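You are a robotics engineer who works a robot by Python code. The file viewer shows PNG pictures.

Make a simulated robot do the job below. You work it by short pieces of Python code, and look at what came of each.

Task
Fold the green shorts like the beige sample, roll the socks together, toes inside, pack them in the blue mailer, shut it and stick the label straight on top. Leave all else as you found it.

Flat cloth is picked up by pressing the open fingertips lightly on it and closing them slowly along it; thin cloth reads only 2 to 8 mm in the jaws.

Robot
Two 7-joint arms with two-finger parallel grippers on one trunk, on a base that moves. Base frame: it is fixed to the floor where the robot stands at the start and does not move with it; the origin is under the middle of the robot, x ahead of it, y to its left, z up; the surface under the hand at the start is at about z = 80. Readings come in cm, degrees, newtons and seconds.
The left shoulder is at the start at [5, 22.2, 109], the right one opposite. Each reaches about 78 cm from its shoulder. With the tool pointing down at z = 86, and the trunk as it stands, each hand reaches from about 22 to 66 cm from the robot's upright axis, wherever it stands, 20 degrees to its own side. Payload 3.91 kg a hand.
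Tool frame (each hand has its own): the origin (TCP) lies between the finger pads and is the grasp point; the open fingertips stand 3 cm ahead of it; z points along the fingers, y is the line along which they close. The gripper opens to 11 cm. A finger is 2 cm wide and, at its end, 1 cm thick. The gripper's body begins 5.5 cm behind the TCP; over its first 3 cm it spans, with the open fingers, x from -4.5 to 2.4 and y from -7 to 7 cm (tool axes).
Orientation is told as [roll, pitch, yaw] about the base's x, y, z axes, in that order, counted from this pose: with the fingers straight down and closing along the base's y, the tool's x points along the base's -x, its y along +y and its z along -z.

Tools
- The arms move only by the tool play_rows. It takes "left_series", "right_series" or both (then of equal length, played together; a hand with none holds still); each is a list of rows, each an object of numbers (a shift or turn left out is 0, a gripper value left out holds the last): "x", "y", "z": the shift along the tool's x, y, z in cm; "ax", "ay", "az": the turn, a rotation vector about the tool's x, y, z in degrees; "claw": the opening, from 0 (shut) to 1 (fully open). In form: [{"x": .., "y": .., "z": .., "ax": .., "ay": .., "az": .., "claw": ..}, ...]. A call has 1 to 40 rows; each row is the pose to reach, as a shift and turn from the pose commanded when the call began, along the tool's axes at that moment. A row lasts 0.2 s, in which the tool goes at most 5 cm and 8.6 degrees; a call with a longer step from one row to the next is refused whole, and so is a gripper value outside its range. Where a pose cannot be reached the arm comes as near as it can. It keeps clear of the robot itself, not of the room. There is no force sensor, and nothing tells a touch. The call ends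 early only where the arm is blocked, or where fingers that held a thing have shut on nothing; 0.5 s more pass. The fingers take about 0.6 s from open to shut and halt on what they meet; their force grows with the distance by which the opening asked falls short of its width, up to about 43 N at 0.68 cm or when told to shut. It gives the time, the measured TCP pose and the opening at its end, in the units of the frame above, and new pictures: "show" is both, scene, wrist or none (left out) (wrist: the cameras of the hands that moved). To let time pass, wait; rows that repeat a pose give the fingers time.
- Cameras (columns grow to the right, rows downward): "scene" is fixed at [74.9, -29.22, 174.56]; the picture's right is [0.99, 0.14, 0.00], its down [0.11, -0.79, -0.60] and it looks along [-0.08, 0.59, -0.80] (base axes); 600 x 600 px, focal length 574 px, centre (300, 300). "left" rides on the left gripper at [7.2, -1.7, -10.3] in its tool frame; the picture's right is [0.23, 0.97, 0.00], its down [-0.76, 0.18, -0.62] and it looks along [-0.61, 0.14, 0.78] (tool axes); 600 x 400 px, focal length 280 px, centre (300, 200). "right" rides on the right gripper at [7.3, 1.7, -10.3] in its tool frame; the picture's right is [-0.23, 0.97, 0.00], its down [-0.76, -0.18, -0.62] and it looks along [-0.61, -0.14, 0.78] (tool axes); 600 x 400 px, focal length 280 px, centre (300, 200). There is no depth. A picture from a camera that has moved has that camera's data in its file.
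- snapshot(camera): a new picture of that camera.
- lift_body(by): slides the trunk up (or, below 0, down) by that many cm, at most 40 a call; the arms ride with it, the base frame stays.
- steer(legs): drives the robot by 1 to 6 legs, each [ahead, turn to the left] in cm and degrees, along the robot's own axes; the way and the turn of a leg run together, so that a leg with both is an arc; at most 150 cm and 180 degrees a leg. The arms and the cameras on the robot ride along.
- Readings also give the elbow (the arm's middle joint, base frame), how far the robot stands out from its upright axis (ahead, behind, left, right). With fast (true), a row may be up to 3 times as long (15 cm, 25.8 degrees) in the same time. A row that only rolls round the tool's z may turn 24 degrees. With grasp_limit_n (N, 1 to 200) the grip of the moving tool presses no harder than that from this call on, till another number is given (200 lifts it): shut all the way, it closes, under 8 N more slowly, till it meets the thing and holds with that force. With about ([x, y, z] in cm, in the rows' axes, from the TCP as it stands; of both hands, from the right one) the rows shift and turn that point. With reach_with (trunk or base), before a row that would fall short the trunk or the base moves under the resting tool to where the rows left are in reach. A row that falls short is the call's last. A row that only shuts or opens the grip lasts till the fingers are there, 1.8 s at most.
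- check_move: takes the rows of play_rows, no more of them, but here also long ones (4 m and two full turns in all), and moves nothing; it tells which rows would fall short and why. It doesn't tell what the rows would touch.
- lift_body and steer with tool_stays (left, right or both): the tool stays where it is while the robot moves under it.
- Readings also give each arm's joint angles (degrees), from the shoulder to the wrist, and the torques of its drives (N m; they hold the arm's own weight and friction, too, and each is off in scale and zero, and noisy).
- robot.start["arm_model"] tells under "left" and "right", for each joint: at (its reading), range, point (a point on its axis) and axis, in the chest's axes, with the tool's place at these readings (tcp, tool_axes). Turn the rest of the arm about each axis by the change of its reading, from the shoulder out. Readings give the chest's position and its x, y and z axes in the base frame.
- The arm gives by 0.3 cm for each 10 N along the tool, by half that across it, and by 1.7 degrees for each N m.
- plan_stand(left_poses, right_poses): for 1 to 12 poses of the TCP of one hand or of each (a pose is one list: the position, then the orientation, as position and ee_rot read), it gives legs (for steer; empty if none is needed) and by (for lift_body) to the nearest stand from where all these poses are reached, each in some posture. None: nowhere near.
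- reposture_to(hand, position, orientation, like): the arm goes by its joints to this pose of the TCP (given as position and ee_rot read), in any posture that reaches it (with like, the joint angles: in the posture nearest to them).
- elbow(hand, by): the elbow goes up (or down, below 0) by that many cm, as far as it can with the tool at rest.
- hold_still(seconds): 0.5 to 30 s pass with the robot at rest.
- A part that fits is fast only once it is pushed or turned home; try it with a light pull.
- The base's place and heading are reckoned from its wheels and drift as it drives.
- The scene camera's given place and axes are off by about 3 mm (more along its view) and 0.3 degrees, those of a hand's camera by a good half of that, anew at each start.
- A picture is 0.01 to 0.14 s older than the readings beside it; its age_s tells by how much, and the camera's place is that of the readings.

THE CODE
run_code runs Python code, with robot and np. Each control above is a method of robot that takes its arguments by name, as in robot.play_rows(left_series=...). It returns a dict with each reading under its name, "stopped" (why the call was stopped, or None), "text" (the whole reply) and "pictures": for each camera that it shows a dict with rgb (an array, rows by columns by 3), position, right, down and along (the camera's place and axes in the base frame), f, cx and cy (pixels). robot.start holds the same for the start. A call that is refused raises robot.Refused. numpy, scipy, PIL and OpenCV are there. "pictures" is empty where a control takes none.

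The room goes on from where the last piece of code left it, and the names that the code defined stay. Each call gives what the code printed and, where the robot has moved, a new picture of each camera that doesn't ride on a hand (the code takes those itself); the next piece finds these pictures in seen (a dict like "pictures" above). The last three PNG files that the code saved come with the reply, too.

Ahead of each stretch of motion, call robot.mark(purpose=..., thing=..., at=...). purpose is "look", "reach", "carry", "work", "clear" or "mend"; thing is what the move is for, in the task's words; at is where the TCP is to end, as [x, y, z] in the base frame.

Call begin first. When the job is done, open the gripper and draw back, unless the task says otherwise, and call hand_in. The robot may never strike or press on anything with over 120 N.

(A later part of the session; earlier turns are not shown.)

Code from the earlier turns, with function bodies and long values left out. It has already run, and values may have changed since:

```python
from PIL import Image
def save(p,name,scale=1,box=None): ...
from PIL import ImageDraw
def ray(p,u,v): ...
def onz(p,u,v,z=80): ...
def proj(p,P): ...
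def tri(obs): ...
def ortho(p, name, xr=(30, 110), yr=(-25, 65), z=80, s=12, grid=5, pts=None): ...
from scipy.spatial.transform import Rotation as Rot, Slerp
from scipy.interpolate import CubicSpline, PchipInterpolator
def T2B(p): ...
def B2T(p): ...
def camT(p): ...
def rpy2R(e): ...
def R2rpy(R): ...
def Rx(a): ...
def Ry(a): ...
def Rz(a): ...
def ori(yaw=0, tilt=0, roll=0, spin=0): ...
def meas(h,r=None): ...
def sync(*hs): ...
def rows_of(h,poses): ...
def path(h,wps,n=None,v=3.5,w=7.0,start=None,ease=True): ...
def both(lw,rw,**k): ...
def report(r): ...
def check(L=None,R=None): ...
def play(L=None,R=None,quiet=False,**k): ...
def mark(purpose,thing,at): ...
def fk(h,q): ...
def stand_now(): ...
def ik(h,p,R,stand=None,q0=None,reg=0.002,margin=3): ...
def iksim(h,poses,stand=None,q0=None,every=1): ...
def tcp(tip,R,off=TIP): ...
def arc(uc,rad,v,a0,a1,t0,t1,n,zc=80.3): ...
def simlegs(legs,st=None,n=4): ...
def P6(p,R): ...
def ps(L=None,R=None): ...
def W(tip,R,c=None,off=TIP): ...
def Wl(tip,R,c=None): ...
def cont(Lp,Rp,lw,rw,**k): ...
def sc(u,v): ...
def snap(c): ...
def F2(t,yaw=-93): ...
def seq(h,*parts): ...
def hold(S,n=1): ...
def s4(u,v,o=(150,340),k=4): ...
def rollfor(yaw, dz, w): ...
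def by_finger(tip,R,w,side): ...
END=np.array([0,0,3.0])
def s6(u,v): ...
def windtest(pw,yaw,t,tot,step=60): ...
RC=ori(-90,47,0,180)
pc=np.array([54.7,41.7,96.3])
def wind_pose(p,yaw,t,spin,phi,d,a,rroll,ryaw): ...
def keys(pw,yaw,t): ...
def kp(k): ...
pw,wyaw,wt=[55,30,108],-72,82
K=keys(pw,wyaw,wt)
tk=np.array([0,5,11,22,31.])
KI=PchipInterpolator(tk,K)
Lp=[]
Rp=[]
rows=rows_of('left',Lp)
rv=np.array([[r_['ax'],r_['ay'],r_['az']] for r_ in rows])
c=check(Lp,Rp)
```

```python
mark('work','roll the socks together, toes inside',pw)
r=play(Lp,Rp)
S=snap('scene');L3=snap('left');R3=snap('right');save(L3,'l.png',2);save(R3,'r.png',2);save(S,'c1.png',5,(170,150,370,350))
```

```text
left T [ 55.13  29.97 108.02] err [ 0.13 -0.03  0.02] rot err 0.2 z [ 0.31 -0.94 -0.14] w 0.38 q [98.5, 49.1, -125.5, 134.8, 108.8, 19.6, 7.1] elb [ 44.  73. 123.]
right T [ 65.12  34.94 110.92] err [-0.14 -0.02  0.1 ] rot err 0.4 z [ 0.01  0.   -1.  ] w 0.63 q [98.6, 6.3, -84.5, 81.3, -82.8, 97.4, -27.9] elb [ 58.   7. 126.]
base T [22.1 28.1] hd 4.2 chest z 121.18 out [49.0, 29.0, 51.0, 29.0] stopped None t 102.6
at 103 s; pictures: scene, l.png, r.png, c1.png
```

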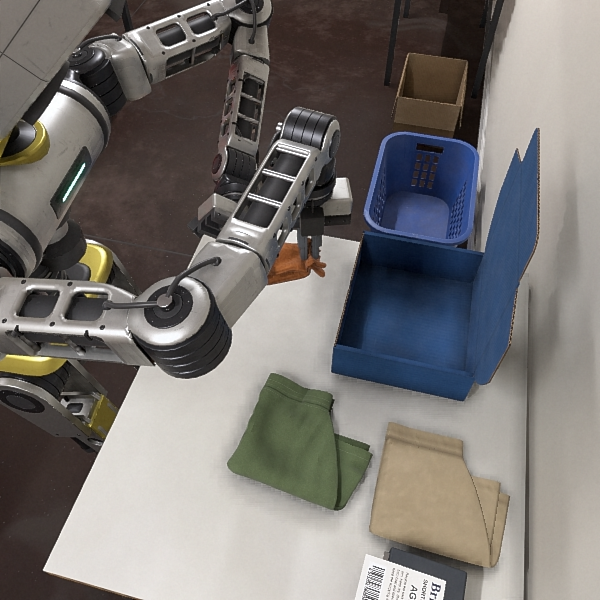

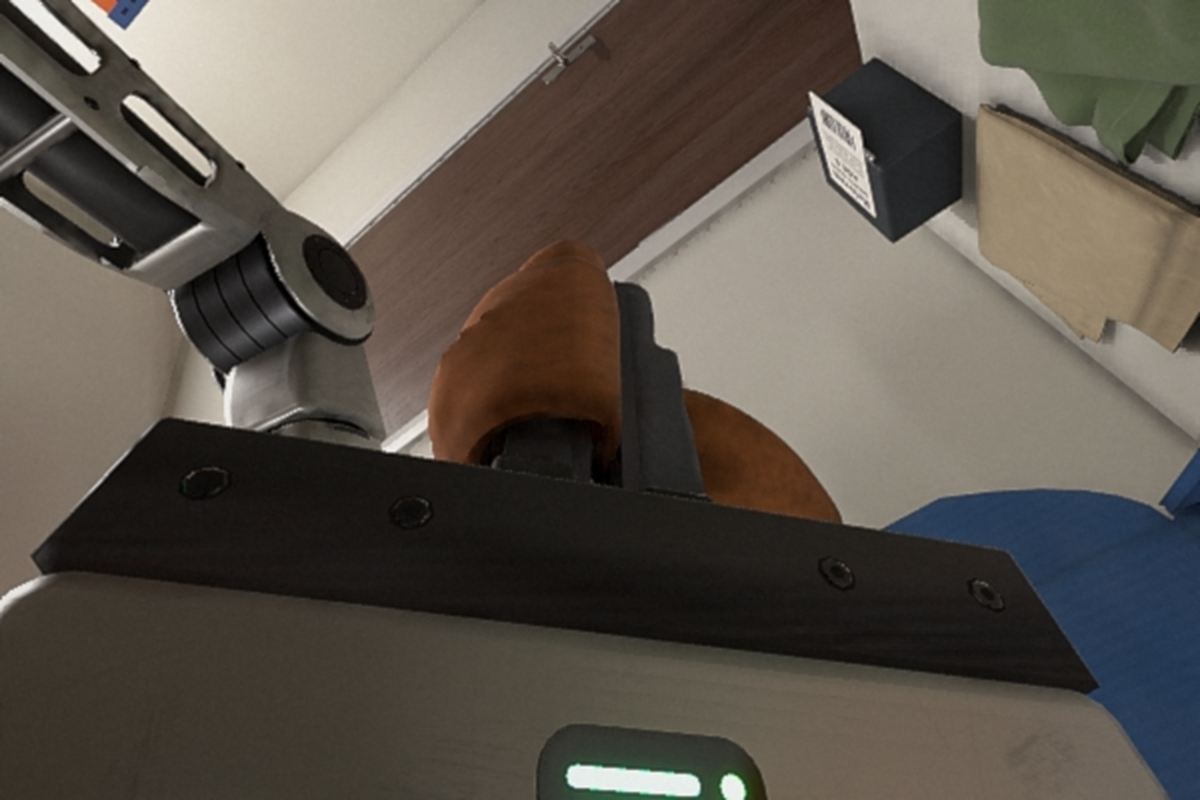

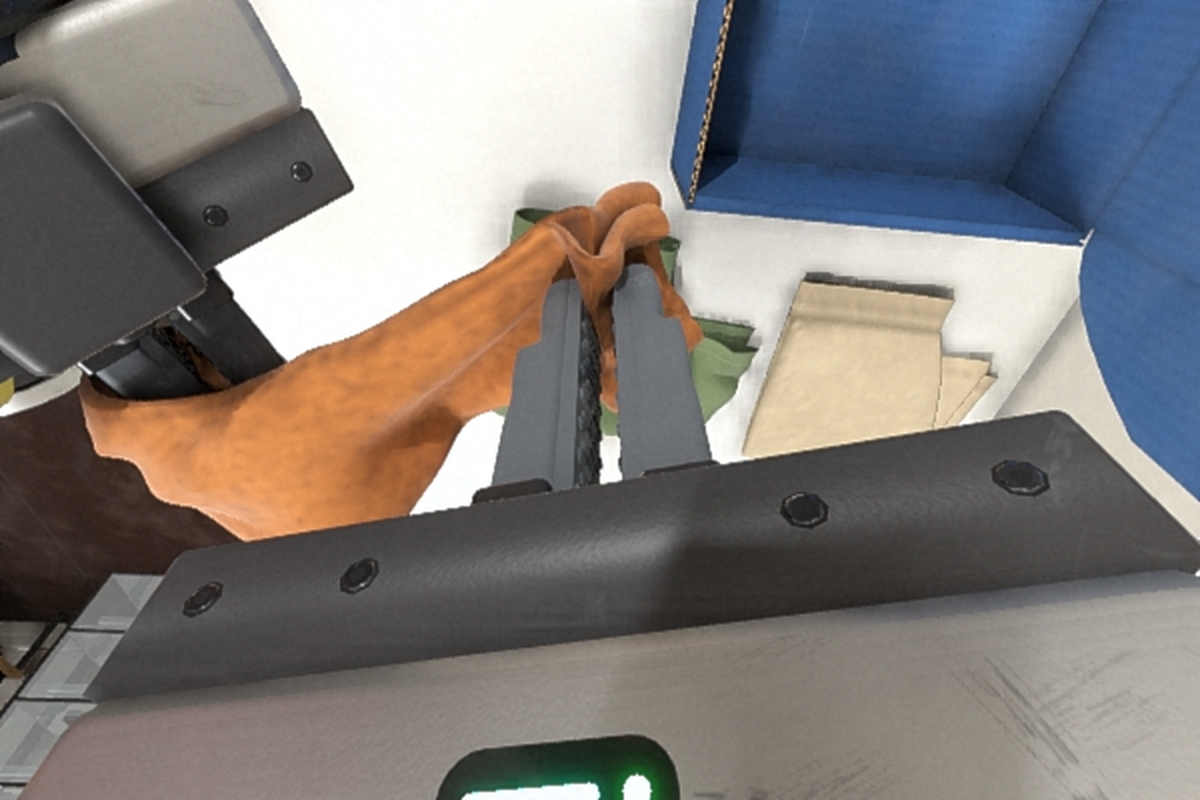

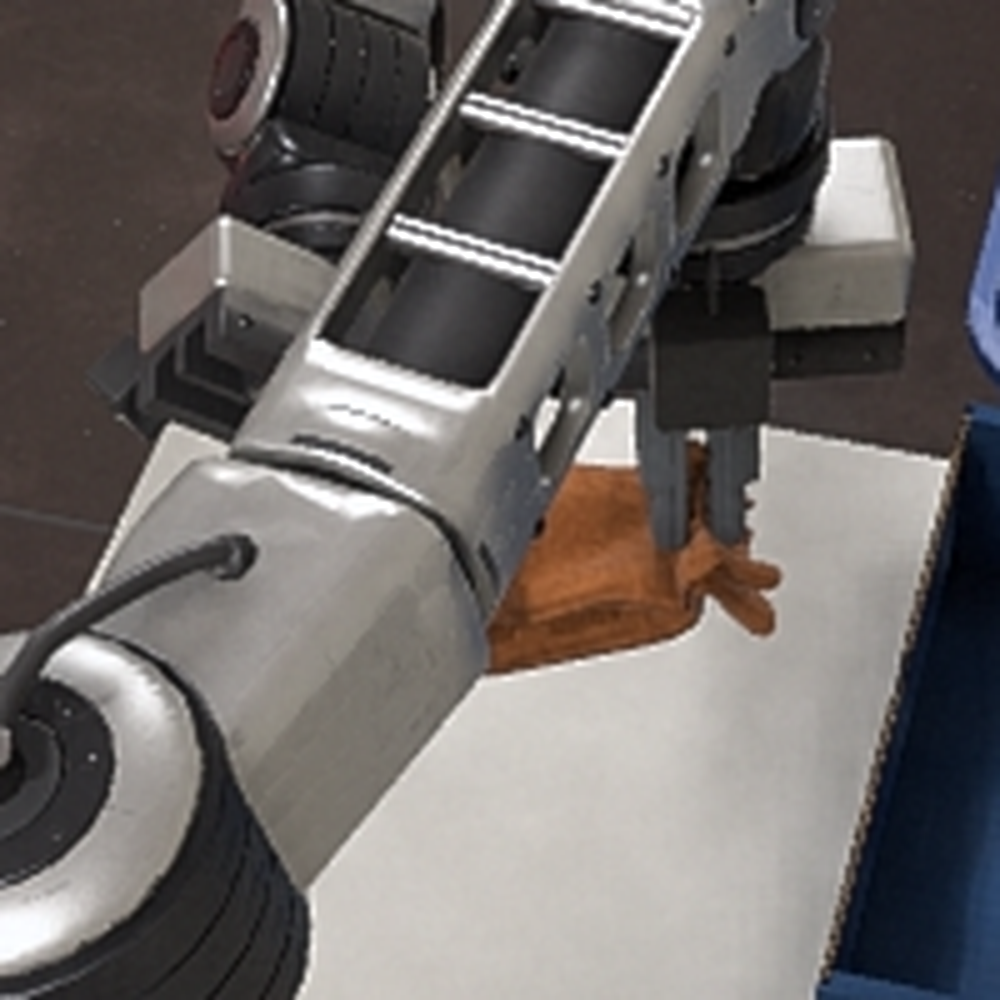

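```python
K[4,8]=-0.5;KI=PchipInterpolator(tk,K)
Lp=[];Rp=[]
for s in np.r_[22.5,np.arange(23.4,31,0.95),31]:
    a,b=kp(KI(s));Lp.append(a);Rp.append(b)
Rp+=path('right',[(Rp[-1][0]+[0.3,0,0.5],Rp[-1][1],4/11),(Rp[-1][0]+[3,-1,5],Rp[-1][1],5/11),(np.array([68,14,116]),ori(-72,-12,0),7/11)],start=(Rp[-1][0],Rp[-1][1],0.0),v=3.2)
print(len(Lp),len(Rp));c=check(Lp+[Lp[-1]]*(len(Rp)-len(Lp)),Rp)
if 'every row' in c['text']:
    r=play(Lp,Rp)
    S=snap('scene');L3=snap('left');R3=snap('right');save(L3,'l.png',2);save(R3,'r.png',1.5);save(S,'c1.png',5,(170,150,370,350))
```

```text
11 22
every row is in reach
left T [ 55.14  29.93 107.96] err [ 0.14 -0.07 -0.04] rot err 0.3 z [ 0.3  -0.94 -0.14] w 0.38 q [101.1, 47.6, -128.6, 134.5, 106.5, 21.8, -59.5] elb [ 45.  73. 124.]
right T [ 67.95  14.   116.07] err [-0.05 -0.    0.07] rot err 0.3 z [-0.06  0.2  -0.98] w 6.97 q [99.4, 44.3, -77.5, 94.4, -72.1, 100.5, -49.3] elb [ 52. -11. 125.]
base T [22.1 28.1] hd 4.2 chest z 121.19 out [51.0, 29.0, 50.0, 48.0] stopped None t 107.5
at 108 s; pictures: scene, l.png, r.png, c1.png
```

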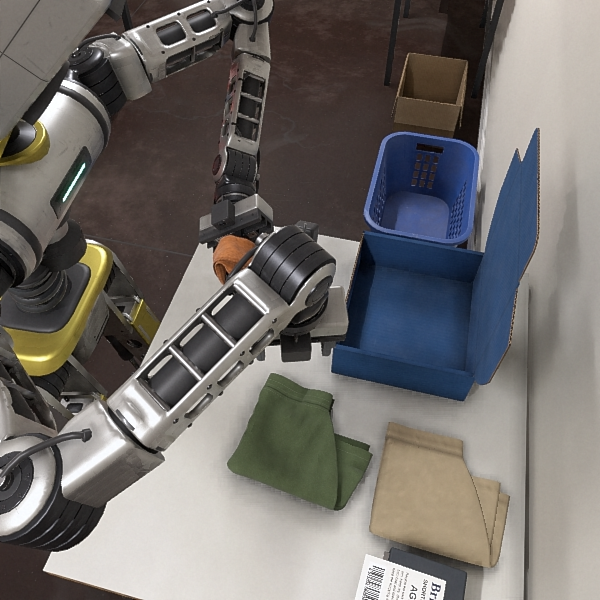

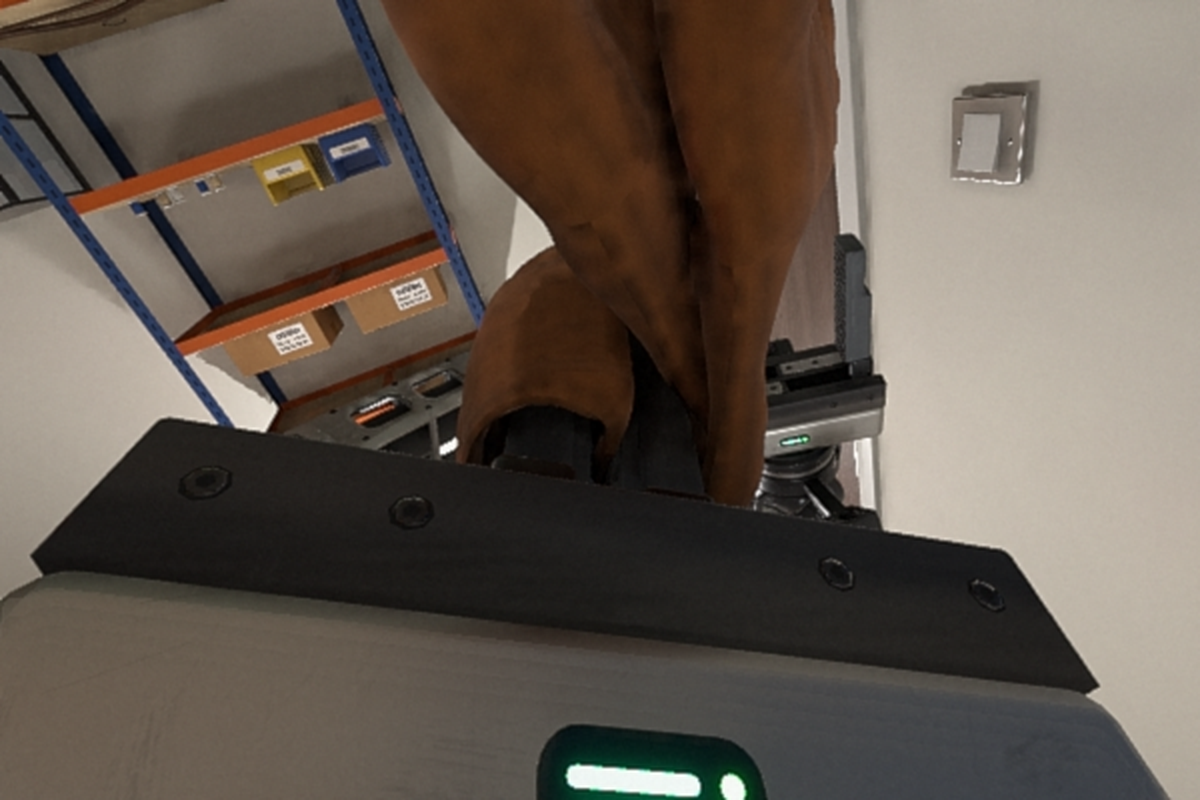

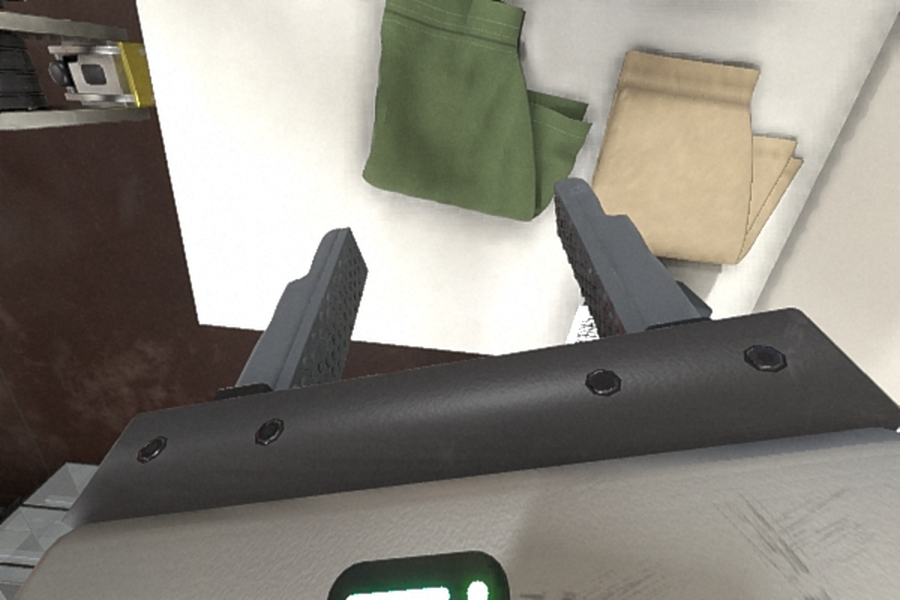

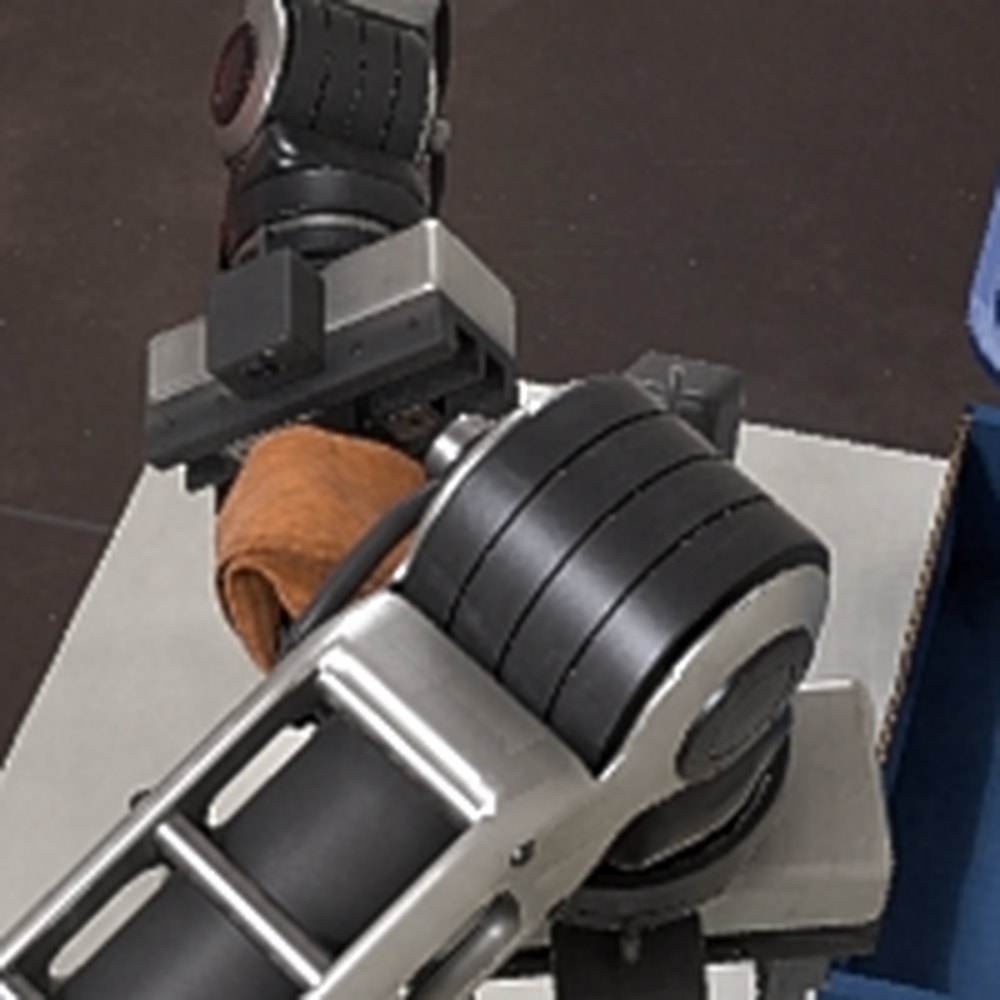

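```python
Lp=path('left',[(np.array([53,28,104]),ori(-72,64,0,180+232),None),(np.array([50,25,97]),ori(-72,56,0,180+320),None)],w=7.6)
Rp=path('right',[(np.array([54,2,98]),ori(-76,-42,0),7/11)],n=len(Lp))
print(len(Lp));c=check(Lp,Rp)
iksim('left',Lp,every=4)
if 'every row' in c['text']:
    mark('work','roll the socks together, toes inside',Lp[-1][0])
    r=play(Lp,Rp)
    S=snap('scene');L3=snap('left');R3=snap('right');save(L3,'l.png',2);save(R3,'r.png',2);save(S,'c1.png',6,(140,220,300,380))
```

```text
20
left hand would fall short: row 18, 19, 20 (row 18: joint 3, 7 at its end (1 is at the shoulder); short by 0.4 cm and 7.0 degrees; another posture of the arm reaches the last pose; with reach_with the robot looks for a place from which the rows are in reach)
left 0 [ 54.9  29.9 107.9] [ 102   47 -130  135  108   22  -62] 0.0 0.0 elb [ 45.  73. 124.] wr [ 49.  48. 111.]
left 4 [ 53.4  28.4 104.8] [ 117   30 -143  137  129   29  -85] 0.0 0.0 elb [ 49.  66. 132.] wr [ 48.  45. 112.]
left 8 [ 51.9  26.9 101.7] [ 116   21 -144  137  139   32 -118] 0.0 0.0 elb [ 51.  62. 132.] wr [ 47.  43. 111.]
left 12 [50.8 25.8 99.1] [ 112   15 -144  136  145   36 -151] 0.0 0.0 elb [ 52.  59. 131.] wr [ 46.  41. 109.]
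left 15 [50.2 25.2 97.6] [ 113   10 -144  134  147   35 -169] 0.78 2.5 elb [ 53.  57. 131.] wr [ 47.  40. 108.]
left 16 [50.1 25.1 97.3] [ 115    8 -144  132  144   32 -169] 1.43 5.1 elb [ 53.  56. 132.] wr [ 47.  39. 109.]
left 17 [50.  25.  97.1] [ 115    8 -144  131  140   29 -169] 1.74 7.0 elb [ 53.  56. 132.] wr [ 48.  39. 109.]
left 18 [50. 25. 97.] [ 115    8 -144  130  137   28 -169] 1.86 8.2 elb [ 53.  56. 132.] wr [ 49.  39. 109.]
left 19 [50. 25. 97.] [ 115    9 -144  129  136   27 -169] 1.88 8.6 elb [ 53.  56. 132.] wr [ 49.  39. 109.]
at 108 s; pictures: scene
```

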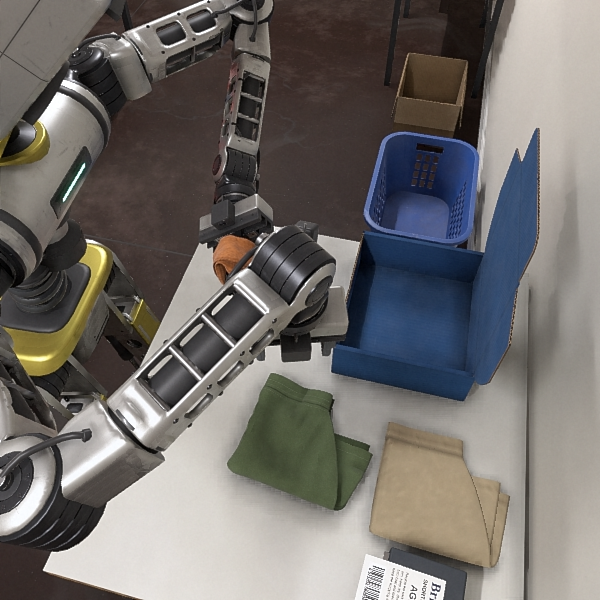

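```python
cands={'a':[([54,30,106],-88,80,225),([51,28,101],-90,66,265),([50,26,97],-86,55,320)],
'b':[([54,32,106],-86,74,230),([52,29,100],-88,60,280),([50,26,97],-84,55,320)],
'c':[([54,31,107],-92,82,222),([52,29,103],-95,68,260),([50,26,97],-90,55,320)]}
for k_,wp in cands.items():
    Lp=path('left',[(np.array(p,float),ori(y,t,0,180+s),None) for p,y,t,s in wp],w=7.8)
    Rp=path('right',[(np.array([52,2,98]),ori(-86,-42,0),7/11)],n=len(Lp))
    print(k_,len(Lp));check(Lp,Rp);iksim('left',Lp,every=4)
```

```text
a 20
every row is in reach
left 0 [ 55.   30.  107.9] [ 101   48 -129  135  105   21  -59] 0.0 0.0 elb [ 45.  73. 124.] wr [ 49.  48. 111.]
left 4 [ 54.1  30.  106.1] [ 110   38 -141  126   65   31  -32] 0.0 0.0 elb [ 47.  70. 128.] wr [ 53.  49. 109.]
left 8 [ 51.8  28.7 102.5] [ 105   38 -136  127   58   17  -57] 0.0 0.0 elb [ 48.  69. 126.] wr [ 52.  47. 109.]
left 12 [50.5 27.3 99.6] [  96   38 -126  129   46    1  -76] 0.0 0.0 elb [ 49.  69. 123.] wr [ 51.  44. 108.]
left 16 [50.  26.3 97.5] [  92   34 -124  129   31  -10  -89] 0.0 0.0 elb [ 50.  68. 121.] wr [ 49.  42. 108.]
left 19 [50. 26. 97.] [  92   33 -124  130   27  -13  -92] 0.0 0.0 elb [ 50.  67. 121.] wr [ 49.  42. 108.]
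b 20
every row is in reach
left 0 [ 55.   30.1 107.9] [ 101   48 -129  135  105   21  -59] 0.0 0.0 elb [ 45.  73. 124.] wr [ 49.  48. 111.]
left 4 [ 54.2  31.9 106.5] [ 115   43 -144  130   67   26  -34] 0.0 0.0 elb [ 45.  71. 129.] wr [ 52.  50. 111.]
left 8 [ 53.1  31.1 103.3] [ 112   40 -140  128   51   18  -47] 0.0 0.0 elb [ 46.  70. 129.] wr [ 53.  49. 110.]
left 12 [51.9 28.9 99.9] [ 102   38 -130  129   40    1  -66] 0.0 0.0 elb [ 48.  70. 125.] wr [ 51.  45. 109.]
left 16 [50.5 26.7 97.6] [  94   34 -125  130   23  -11  -79] 0.0 0.0 elb [ 50.  68. 122.] wr [ 49.  42. 108.]
left 19 [50. 26. 97.] [  92   33 -124  131   18  -15  -83] 0.0 0.0 elb [ 50.  67. 121.] wr [ 48.  41. 108.]
c 21
every row is in reach
left 0 [ 55.   30.1 108. ] [ 101   48 -128  135  104   21  -58] 0.0 0.0 elb [ 45.  73. 124.] wr [ 49.  48. 111.]
left 4 [ 54.1  31.  107.2] [ 113   39 -144  125   59   36  -23] 0.0 0.0 elb [ 47.  70. 129.] wr [ 54.  50. 110.]
left 8 [ 52.7  29.9 104.6] [ 112   36 -141  124   47   28  -38] 0.0 0.0 elb [ 48.  69. 129.] wr [ 54.  48. 110.]
left 12 [ 51.4  28.2 101.5] [ 107   34 -135  126   37   14  -57] 0.0 0.0 elb [ 49.  68. 127.] wr [ 53.  45. 110.]
left 16 [50.4 26.7 98.5] [ 100   32 -130  127   24    0  -73] 0.0 0.0 elb [ 50.  67. 125.] wr [ 51.  43. 109.]
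left 20 [50. 26. 97.] [  98   30 -129  128   16   -7  -80] 0.0 0.0 elb [ 51.  66. 123.] wr [ 50.  42. 108.]
at 108 s; pictures: scene
```

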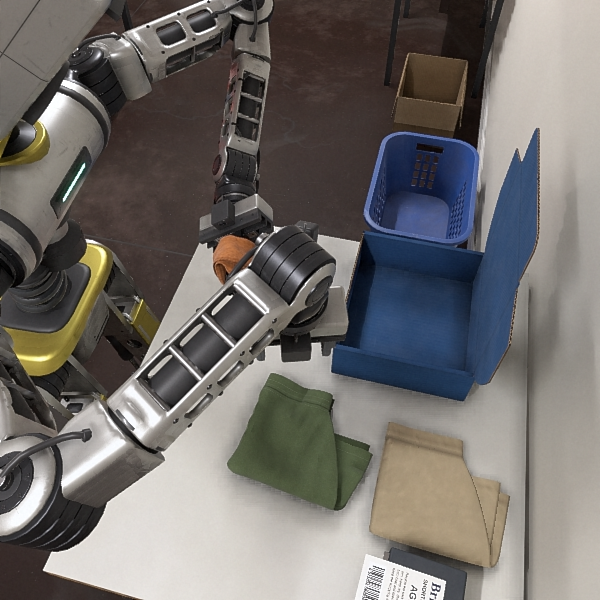

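```python
Lp=path('left',[(np.array(p,float),ori(y,t,0,180+s),None) for p,y,t,s in cands['a']],w=7.8)
Rp=path('right',[(np.array([52,2,98]),ori(-86,-42,0),7/11)],n=len(Lp))
mark('work','roll the socks together, toes inside',Lp[-1][0])
r=play(Lp,Rp)
S=snap('scene');L3=snap('left');R3=snap('right');save(L3,'l.png',2);save(R3,'r.png',2);save(S,'c1.png',6,(140,220,300,380))
```

```text
left T [50.07 25.96 97.04] err [ 0.07 -0.04  0.04] rot err 0.2 z [ 0.06 -0.82 -0.57] w 0.38 q [96.3, 30.3, -128.0, 129.6, 9.3, -11.5, -72.1] elb [ 51.  66. 123.]
right T [52.01  1.97 98.07] err [ 0.01 -0.03  0.07] rot err 0.3 z [-0.05  0.67 -0.74] w 6.97 q [66.2, 98.0, -87.8, 124.5, -55.2, 56.9, -82.4] elb [ 29. -24. 122.]
base T [22.1 28.1] hd 4.2 chest z 121.15 out [38.0, 29.0, 43.0, 58.0] stopped None t 112.3
at 113 s; pictures: scene, l.png, r.png, c1.png
```

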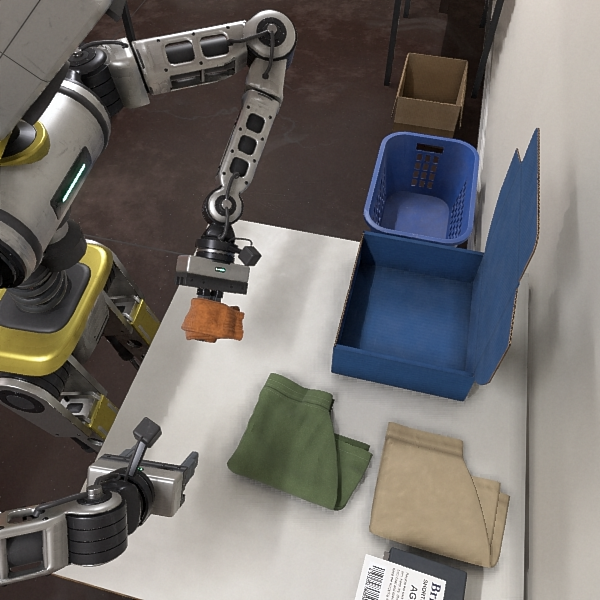

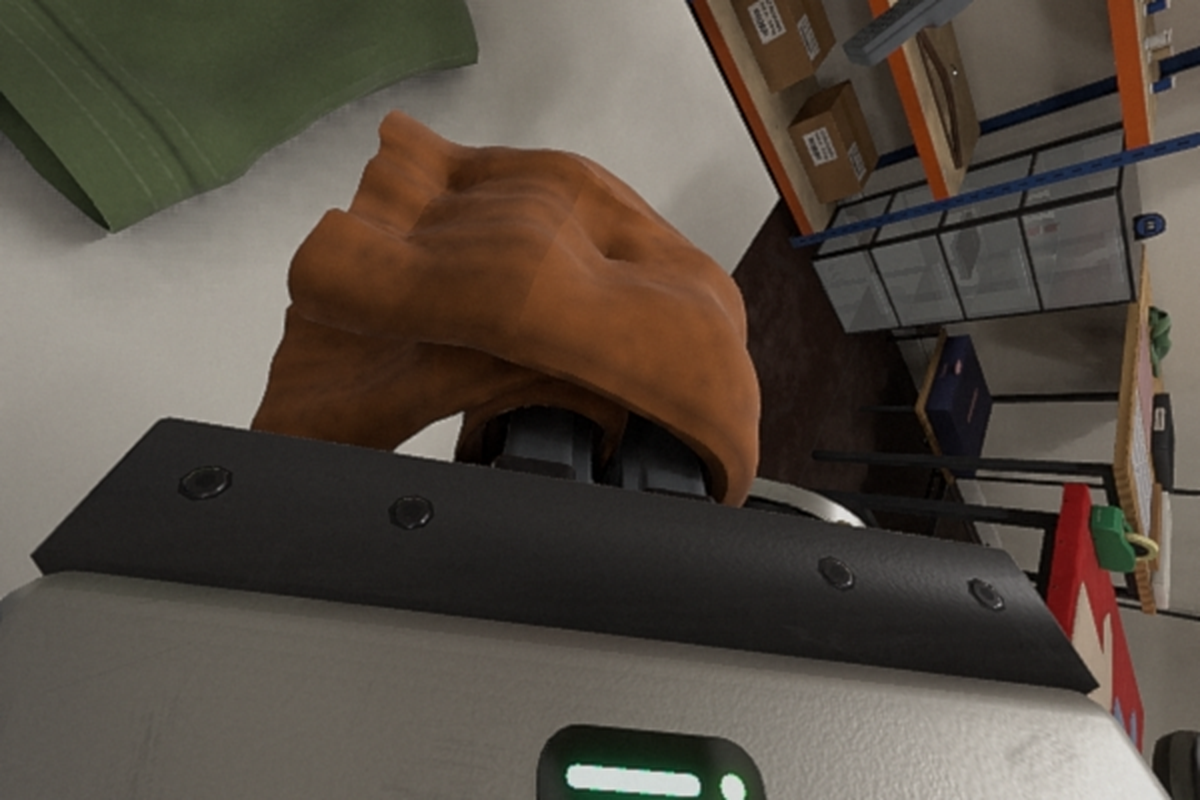

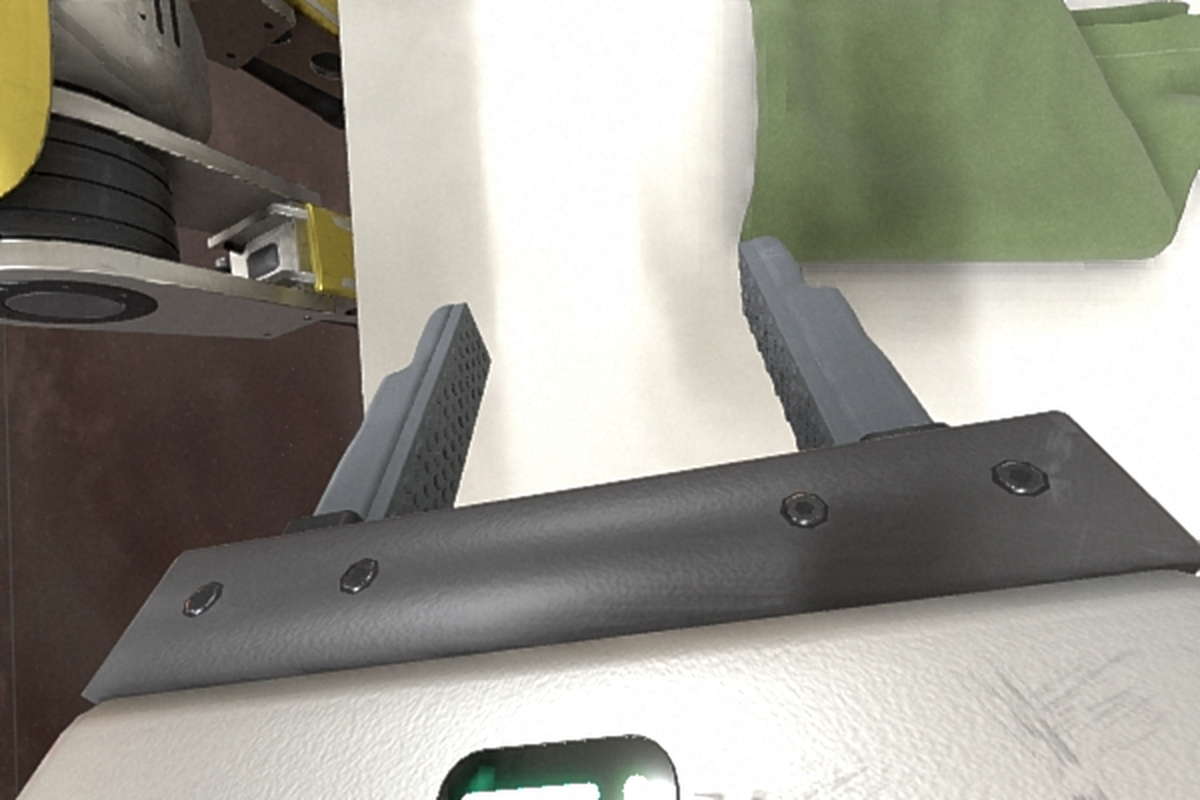

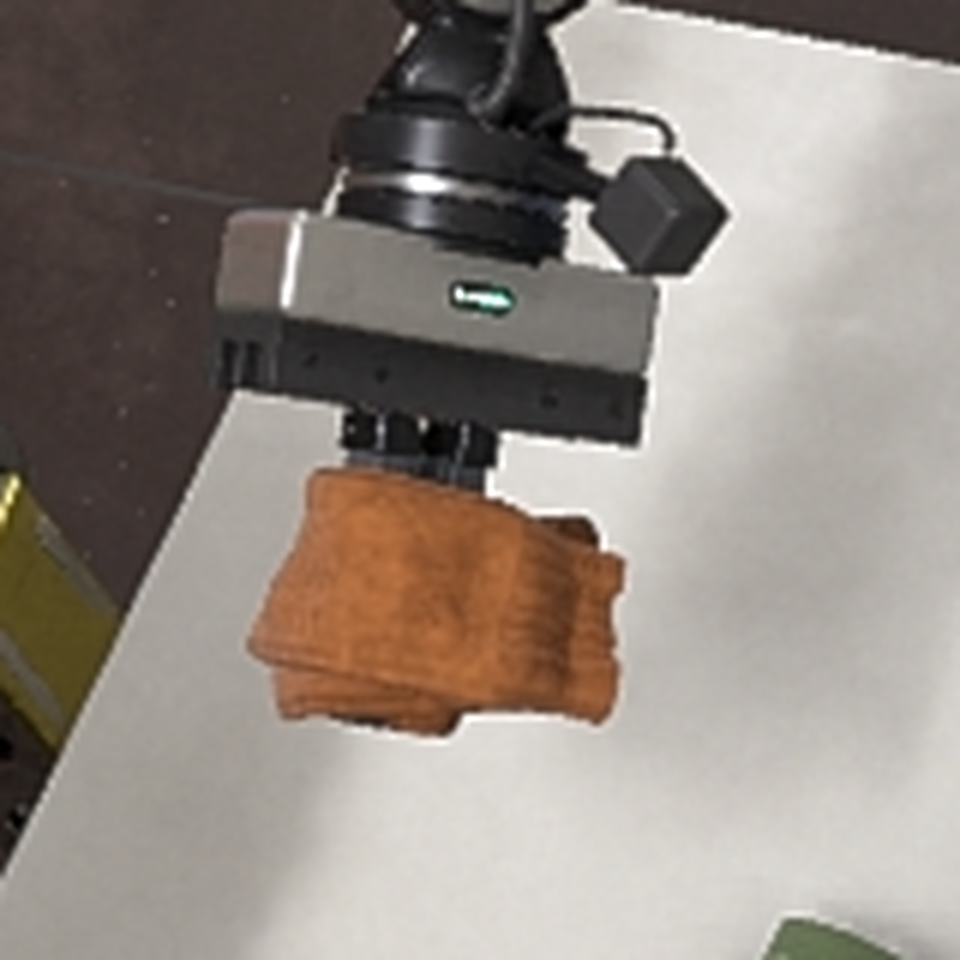

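```python
pL,RL=meas('left');F=ori(-86,55,0,180)
def overlay(p,name,box,k,lines=(),pts=()):
    im=Image.fromarray(p['rgb']).crop(box);im=im.resize((int(im.width*k),int(im.height*k)),Image.LANCZOS);d=ImageDraw.Draw(im)
    def q(P): uv=proj(p,P);return ((uv[0]-box[0])*k,(uv[1]-box[1])*k)
    for ln in lines: d.line([q(P) for P in ln],fill=(0,255,0),width=1)
    for P,t in pts:
        x,y=q(P);d.ellipse([x-2,y-2,x+2,y+2],fill=(0,255,255));d.text((x+4,y-4),str(t),fill=(255,255,0))
    im.save(name)
lines=[[pL+F@[0,y,-5.5],pL+F@[0,y,6]] for y in (-6,-4,-2,0,2,4)]+[[pL+F@[0,-6,z],pL+F@[0,4,z]] for z in (-5.5,-3,0,3,6)]
overlay(S,'c1.png',(165,245,265,355),9,lines,[(pL+F@[0,0,z],z) for z in (-5.5,0,3)])
for a,b in [((622,560),(325,212)),((600,722),(395,112)),((588,522),(290,308))]:
    X,e=tri([(S,140+a[0]/6,220+a[1]/6),(L3,b[0]/2,b[1]/2)]);print(np.round(F.T@(X-pL),1),e)
```

```text
[-0.4 -6.  -2.6] [0.08, 0.08]
[-0.3 -6.2  1.9] [0.26, 0.26]
[-1.2 -5.1 -3.5] [0.44, 0.44]
at 113 s; pictures: c1.png
```

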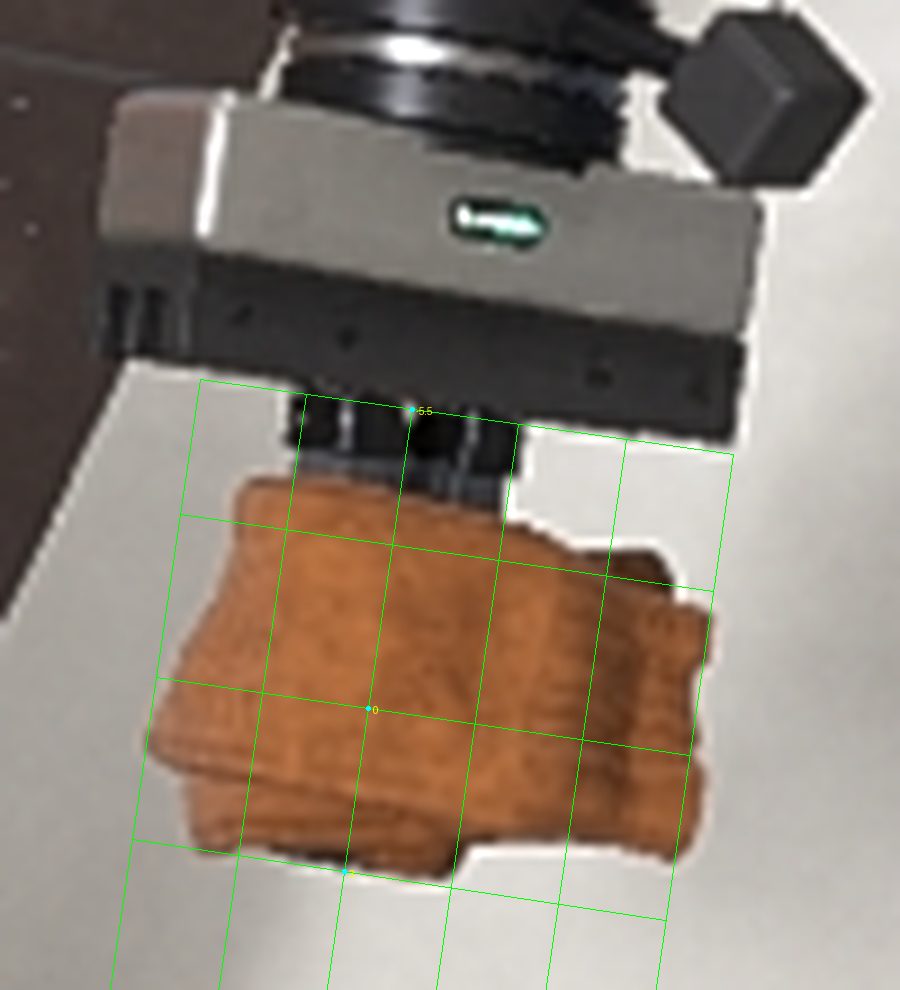

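```python
F=ori(-86,55,0,180);ax=F[:,2];pD=np.array([49,22,84.7])
RLd=ori(-86,55,0,180+320)
for tR in (-40,-48):
    RRg=ori(-86,tR,0)
    gR=pD+0.7*ax+0.2*F[:,1]
    Lq=[(pD,RLd,None)]*3+[(pD,RLd,1.2/11),(pD-3.7*ax,RLd,None)]+[(pD-3.7*ax,ori(-86,55,0,180+320+a),0) for a in (40,80,120,160,200)]
    Rq=[(gR-8*RRg[:,2],RRg,8.2/11),(gR,RRg,8.2/11),(gR,RRg,5.9/11)]+[(gR,RRg,5.9/11)]*3+[(gR,RRg,4.8/11)]*4
    check(Lq,Rq)
q=iksim('left',Lq,every=3);q=iksim('right',Rq,every=4)
```

```text
left hand would fall short: row 10 (row 10: joint 3, 7 at its end (1 is at the shoulder); short by 0.1 cm and 35.0 degrees; another posture of the arm reaches the last pose; with reach_with the robot looks for a place from which the rows are in reach)
left hand would fall short: row 10 (row 10: joint 3, 7 at its end (1 is at the shoulder); short by 0.1 cm and 35.0 degrees; another posture of the arm reaches the last pose; with reach_with the robot looks for a place from which the rows are in reach)
left 0 [49.  22.  84.7] [  69   22 -124  111   -3  -14  -77] 0.0 0.0 elb [ 51.  62. 110.] wr [48. 38. 96.]
left 3 [49.  22.  84.7] [  69   22 -124  111   -3  -14  -77] 0.0 0.0 elb [ 51.  62. 110.] wr [48. 38. 96.]
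left 6 [48.8 25.  86.8] [  83   21 -137  117  -39  -17 -113] 0.0 0.0 elb [ 53.  62. 116.] wr [48. 41. 98.]
left 8 [48.8 25.  86.8] [  89   15 -144  116  -56  -22 -169] 0.21 1.4 elb [ 54.  59. 119.] wr [48. 41. 98.]
left 9 [48.8 25.  86.8] [  55   36 -104  117 -134   20 -158] 0.0 0.0 elb [ 45.  68. 106.] wr [48. 41. 98.]
right 0 [49.3 15.5 89.7] [ 55  75 -97 129 -79  29 -62] 0.0 0.0 elb [ 38. -21. 116.] wr [ 50.   1. 102.]
right 4 [48.8 21.4 84.3] [  47   60  -97  122 -101   23  -42] 0.0 0.0 elb [ 43. -18. 110.] wr [50.  7. 97.]
right 8 [48.8 21.4 84.3] [  47   60  -97  122 -101   23  -42] 0.0 0.0 elb [ 43. -18. 110.] wr [50.  7. 97.]
right 9 [48.8 21.4 84.3] [  47   60  -97  122 -101   23  -42] 0.0 0.0 elb [ 43. -18. 110.] wr [50.  7. 97.]
at 113 s; pictures: scene
```

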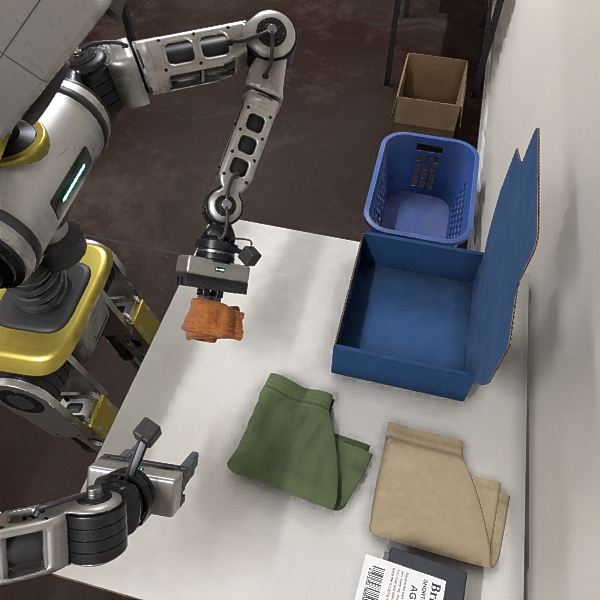

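```python
RRg=ori(-86,-42,0)
Lp=path('left',[(pD,RLd,None)],v=2.4)
Rp=path('right',[(gR-9*RRg[:,2],RRg,8.4/11)],n=len(Lp))
Rp+=path('right',[(gR,RRg,8.0/11)],start=(Rp[-1][0],Rp[-1][1],8.4/11),v=1.6)
Rp+=path('right',[(gR,RRg,5.9/11)],start=(Rp[-1][0],Rp[-1][1],8.0/11),n=3,ease=False)
mark('work','roll the socks together, tighten the roll',gR)
r=play(Lp,Rp)
S=snap('scene');L3=snap('left');R3=snap('right');save(L3,'l.png',2);save(R3,'r.png',2);save(S,'c1.png',6,(120,280,280,440))
```

```text
left T [48.87 21.96 84.71] err [-0.13 -0.04  0.01] rot err 0.2 z [ 0.05 -0.82 -0.57] w 0.38 q [69.5, 22.3, -123.7, 111.2, -3.5, -13.5, -76.0] elb [ 51.  62. 110.]
right T [48.92 21.32 84.34] err [ 0.08 -0.09  0.04] rot err 0.3 z [-0.04  0.67 -0.74] w 5.71 q [53.4, 58.5, -102.1, 124.1, -114.3, 27.8, -26.5] elb [ 44. -17. 110.]
base T [22.1 28.1] hd 4.2 chest z 121.1 out [38.0, 29.0, 39.0, 53.0] stopped None t 117.1
at 117 s; pictures: scene, l.png, r.png, c1.png
```

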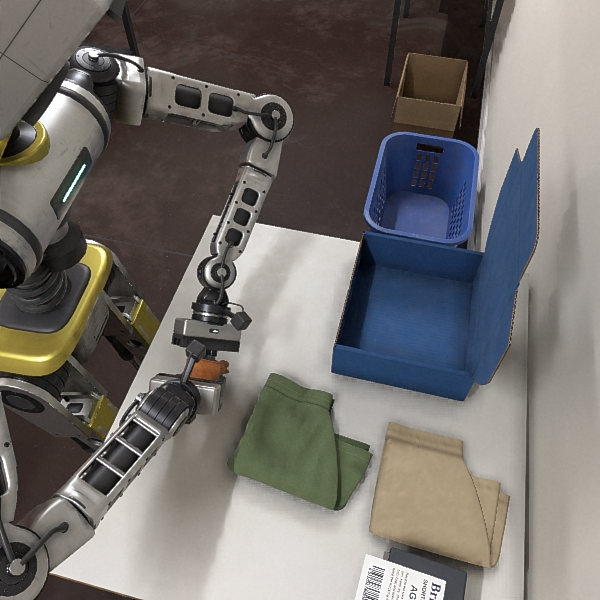

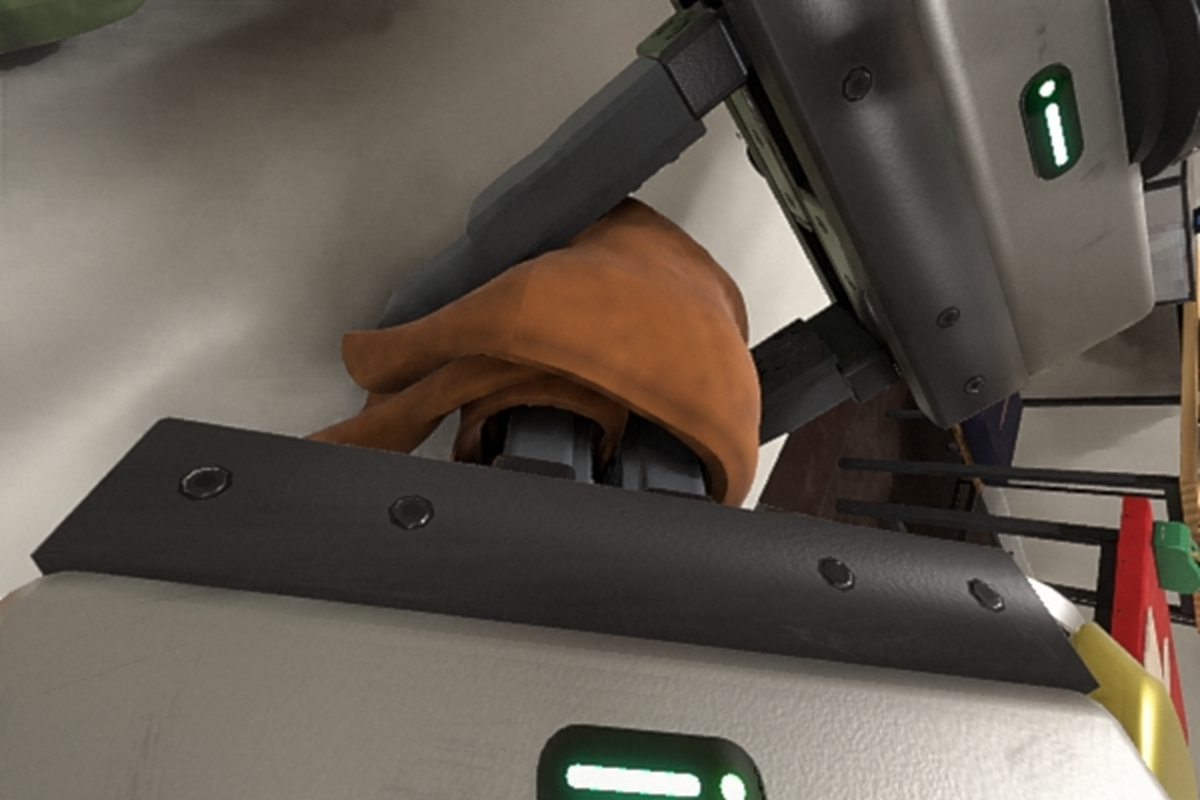

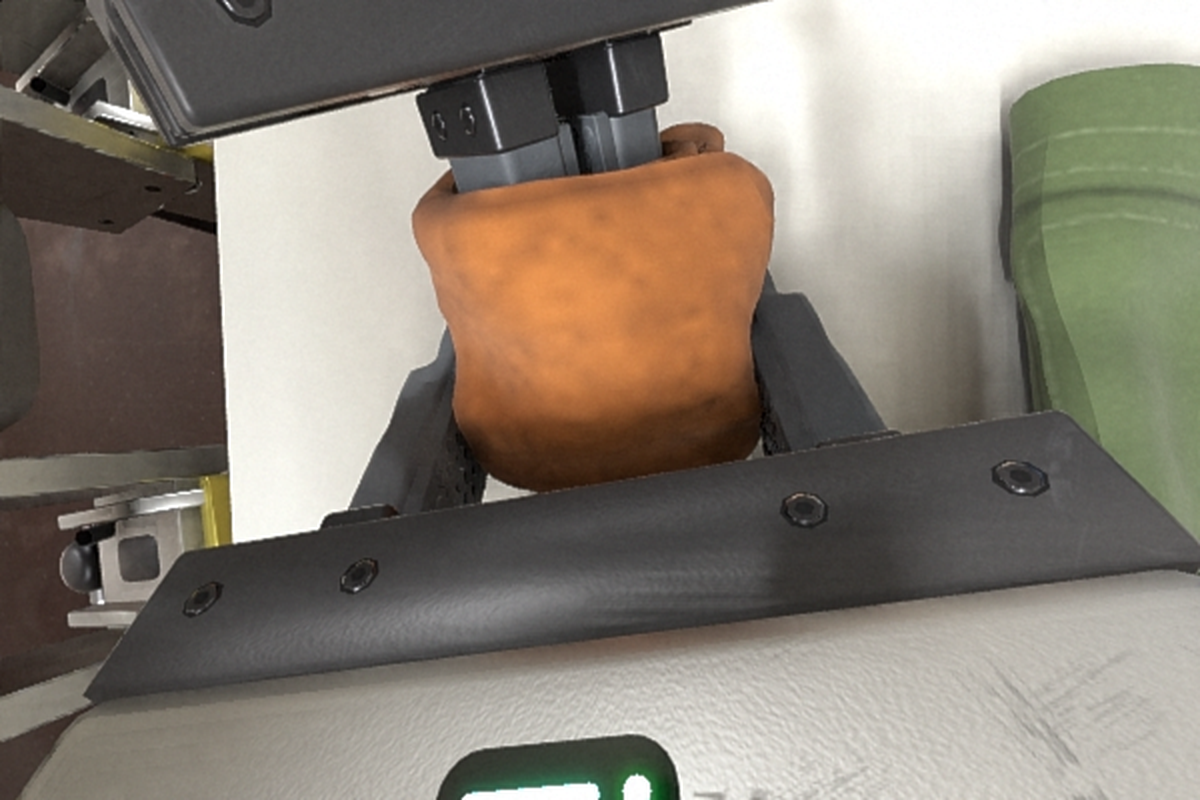

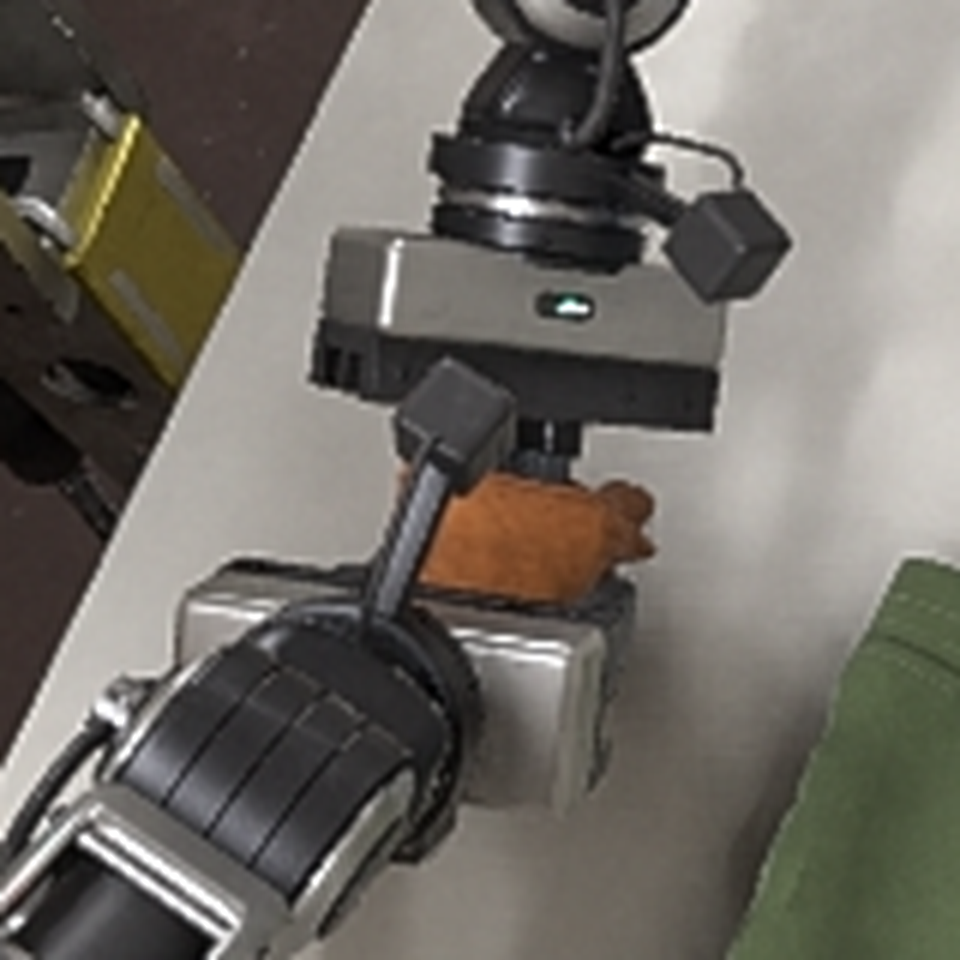

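```python
Lp=[(pD,RLd,1.2/11)]*2+path('left',[(pD-3.7*ax,RLd,None)],n=6,start=(pD,RLd,1.2/11))
mark('work','roll the socks together, tighten the roll',Lp[-1][0])
r=play(Lp)
S=snap('scene');L3=snap('left');R3=snap('right');save(L3,'l.png',2);save(R3,'r.png',2);save(S,'c1.png',6,(120,280,280,440))
```

```text
left T [48.88 25.04 86.83] err [0.09 0.01 0.01] rot err 0.2 z [ 0.05 -0.82 -0.57] w 1.18 q [74.1, 28.5, -125.6, 117.3, -3.4, -12.3, -76.1] elb [ 50.  65. 113.]
right T [48.83 21.36 84.3 ] err [-0.01 -0.05  0.  ] rot err 0.2 z [-0.04  0.67 -0.74] w 5.75 q [53.3, 58.4, -102.0, 124.2, -114.6, 27.9, -26.2] elb [ 44. -17. 110.]
base T [22.1 28.1] hd 4.2 chest z 121.1 out [37.0, 29.0, 42.0, 53.0] stopped None t 119.6
at 120 s; pictures: scene, l.png, r.png, c1.png
```

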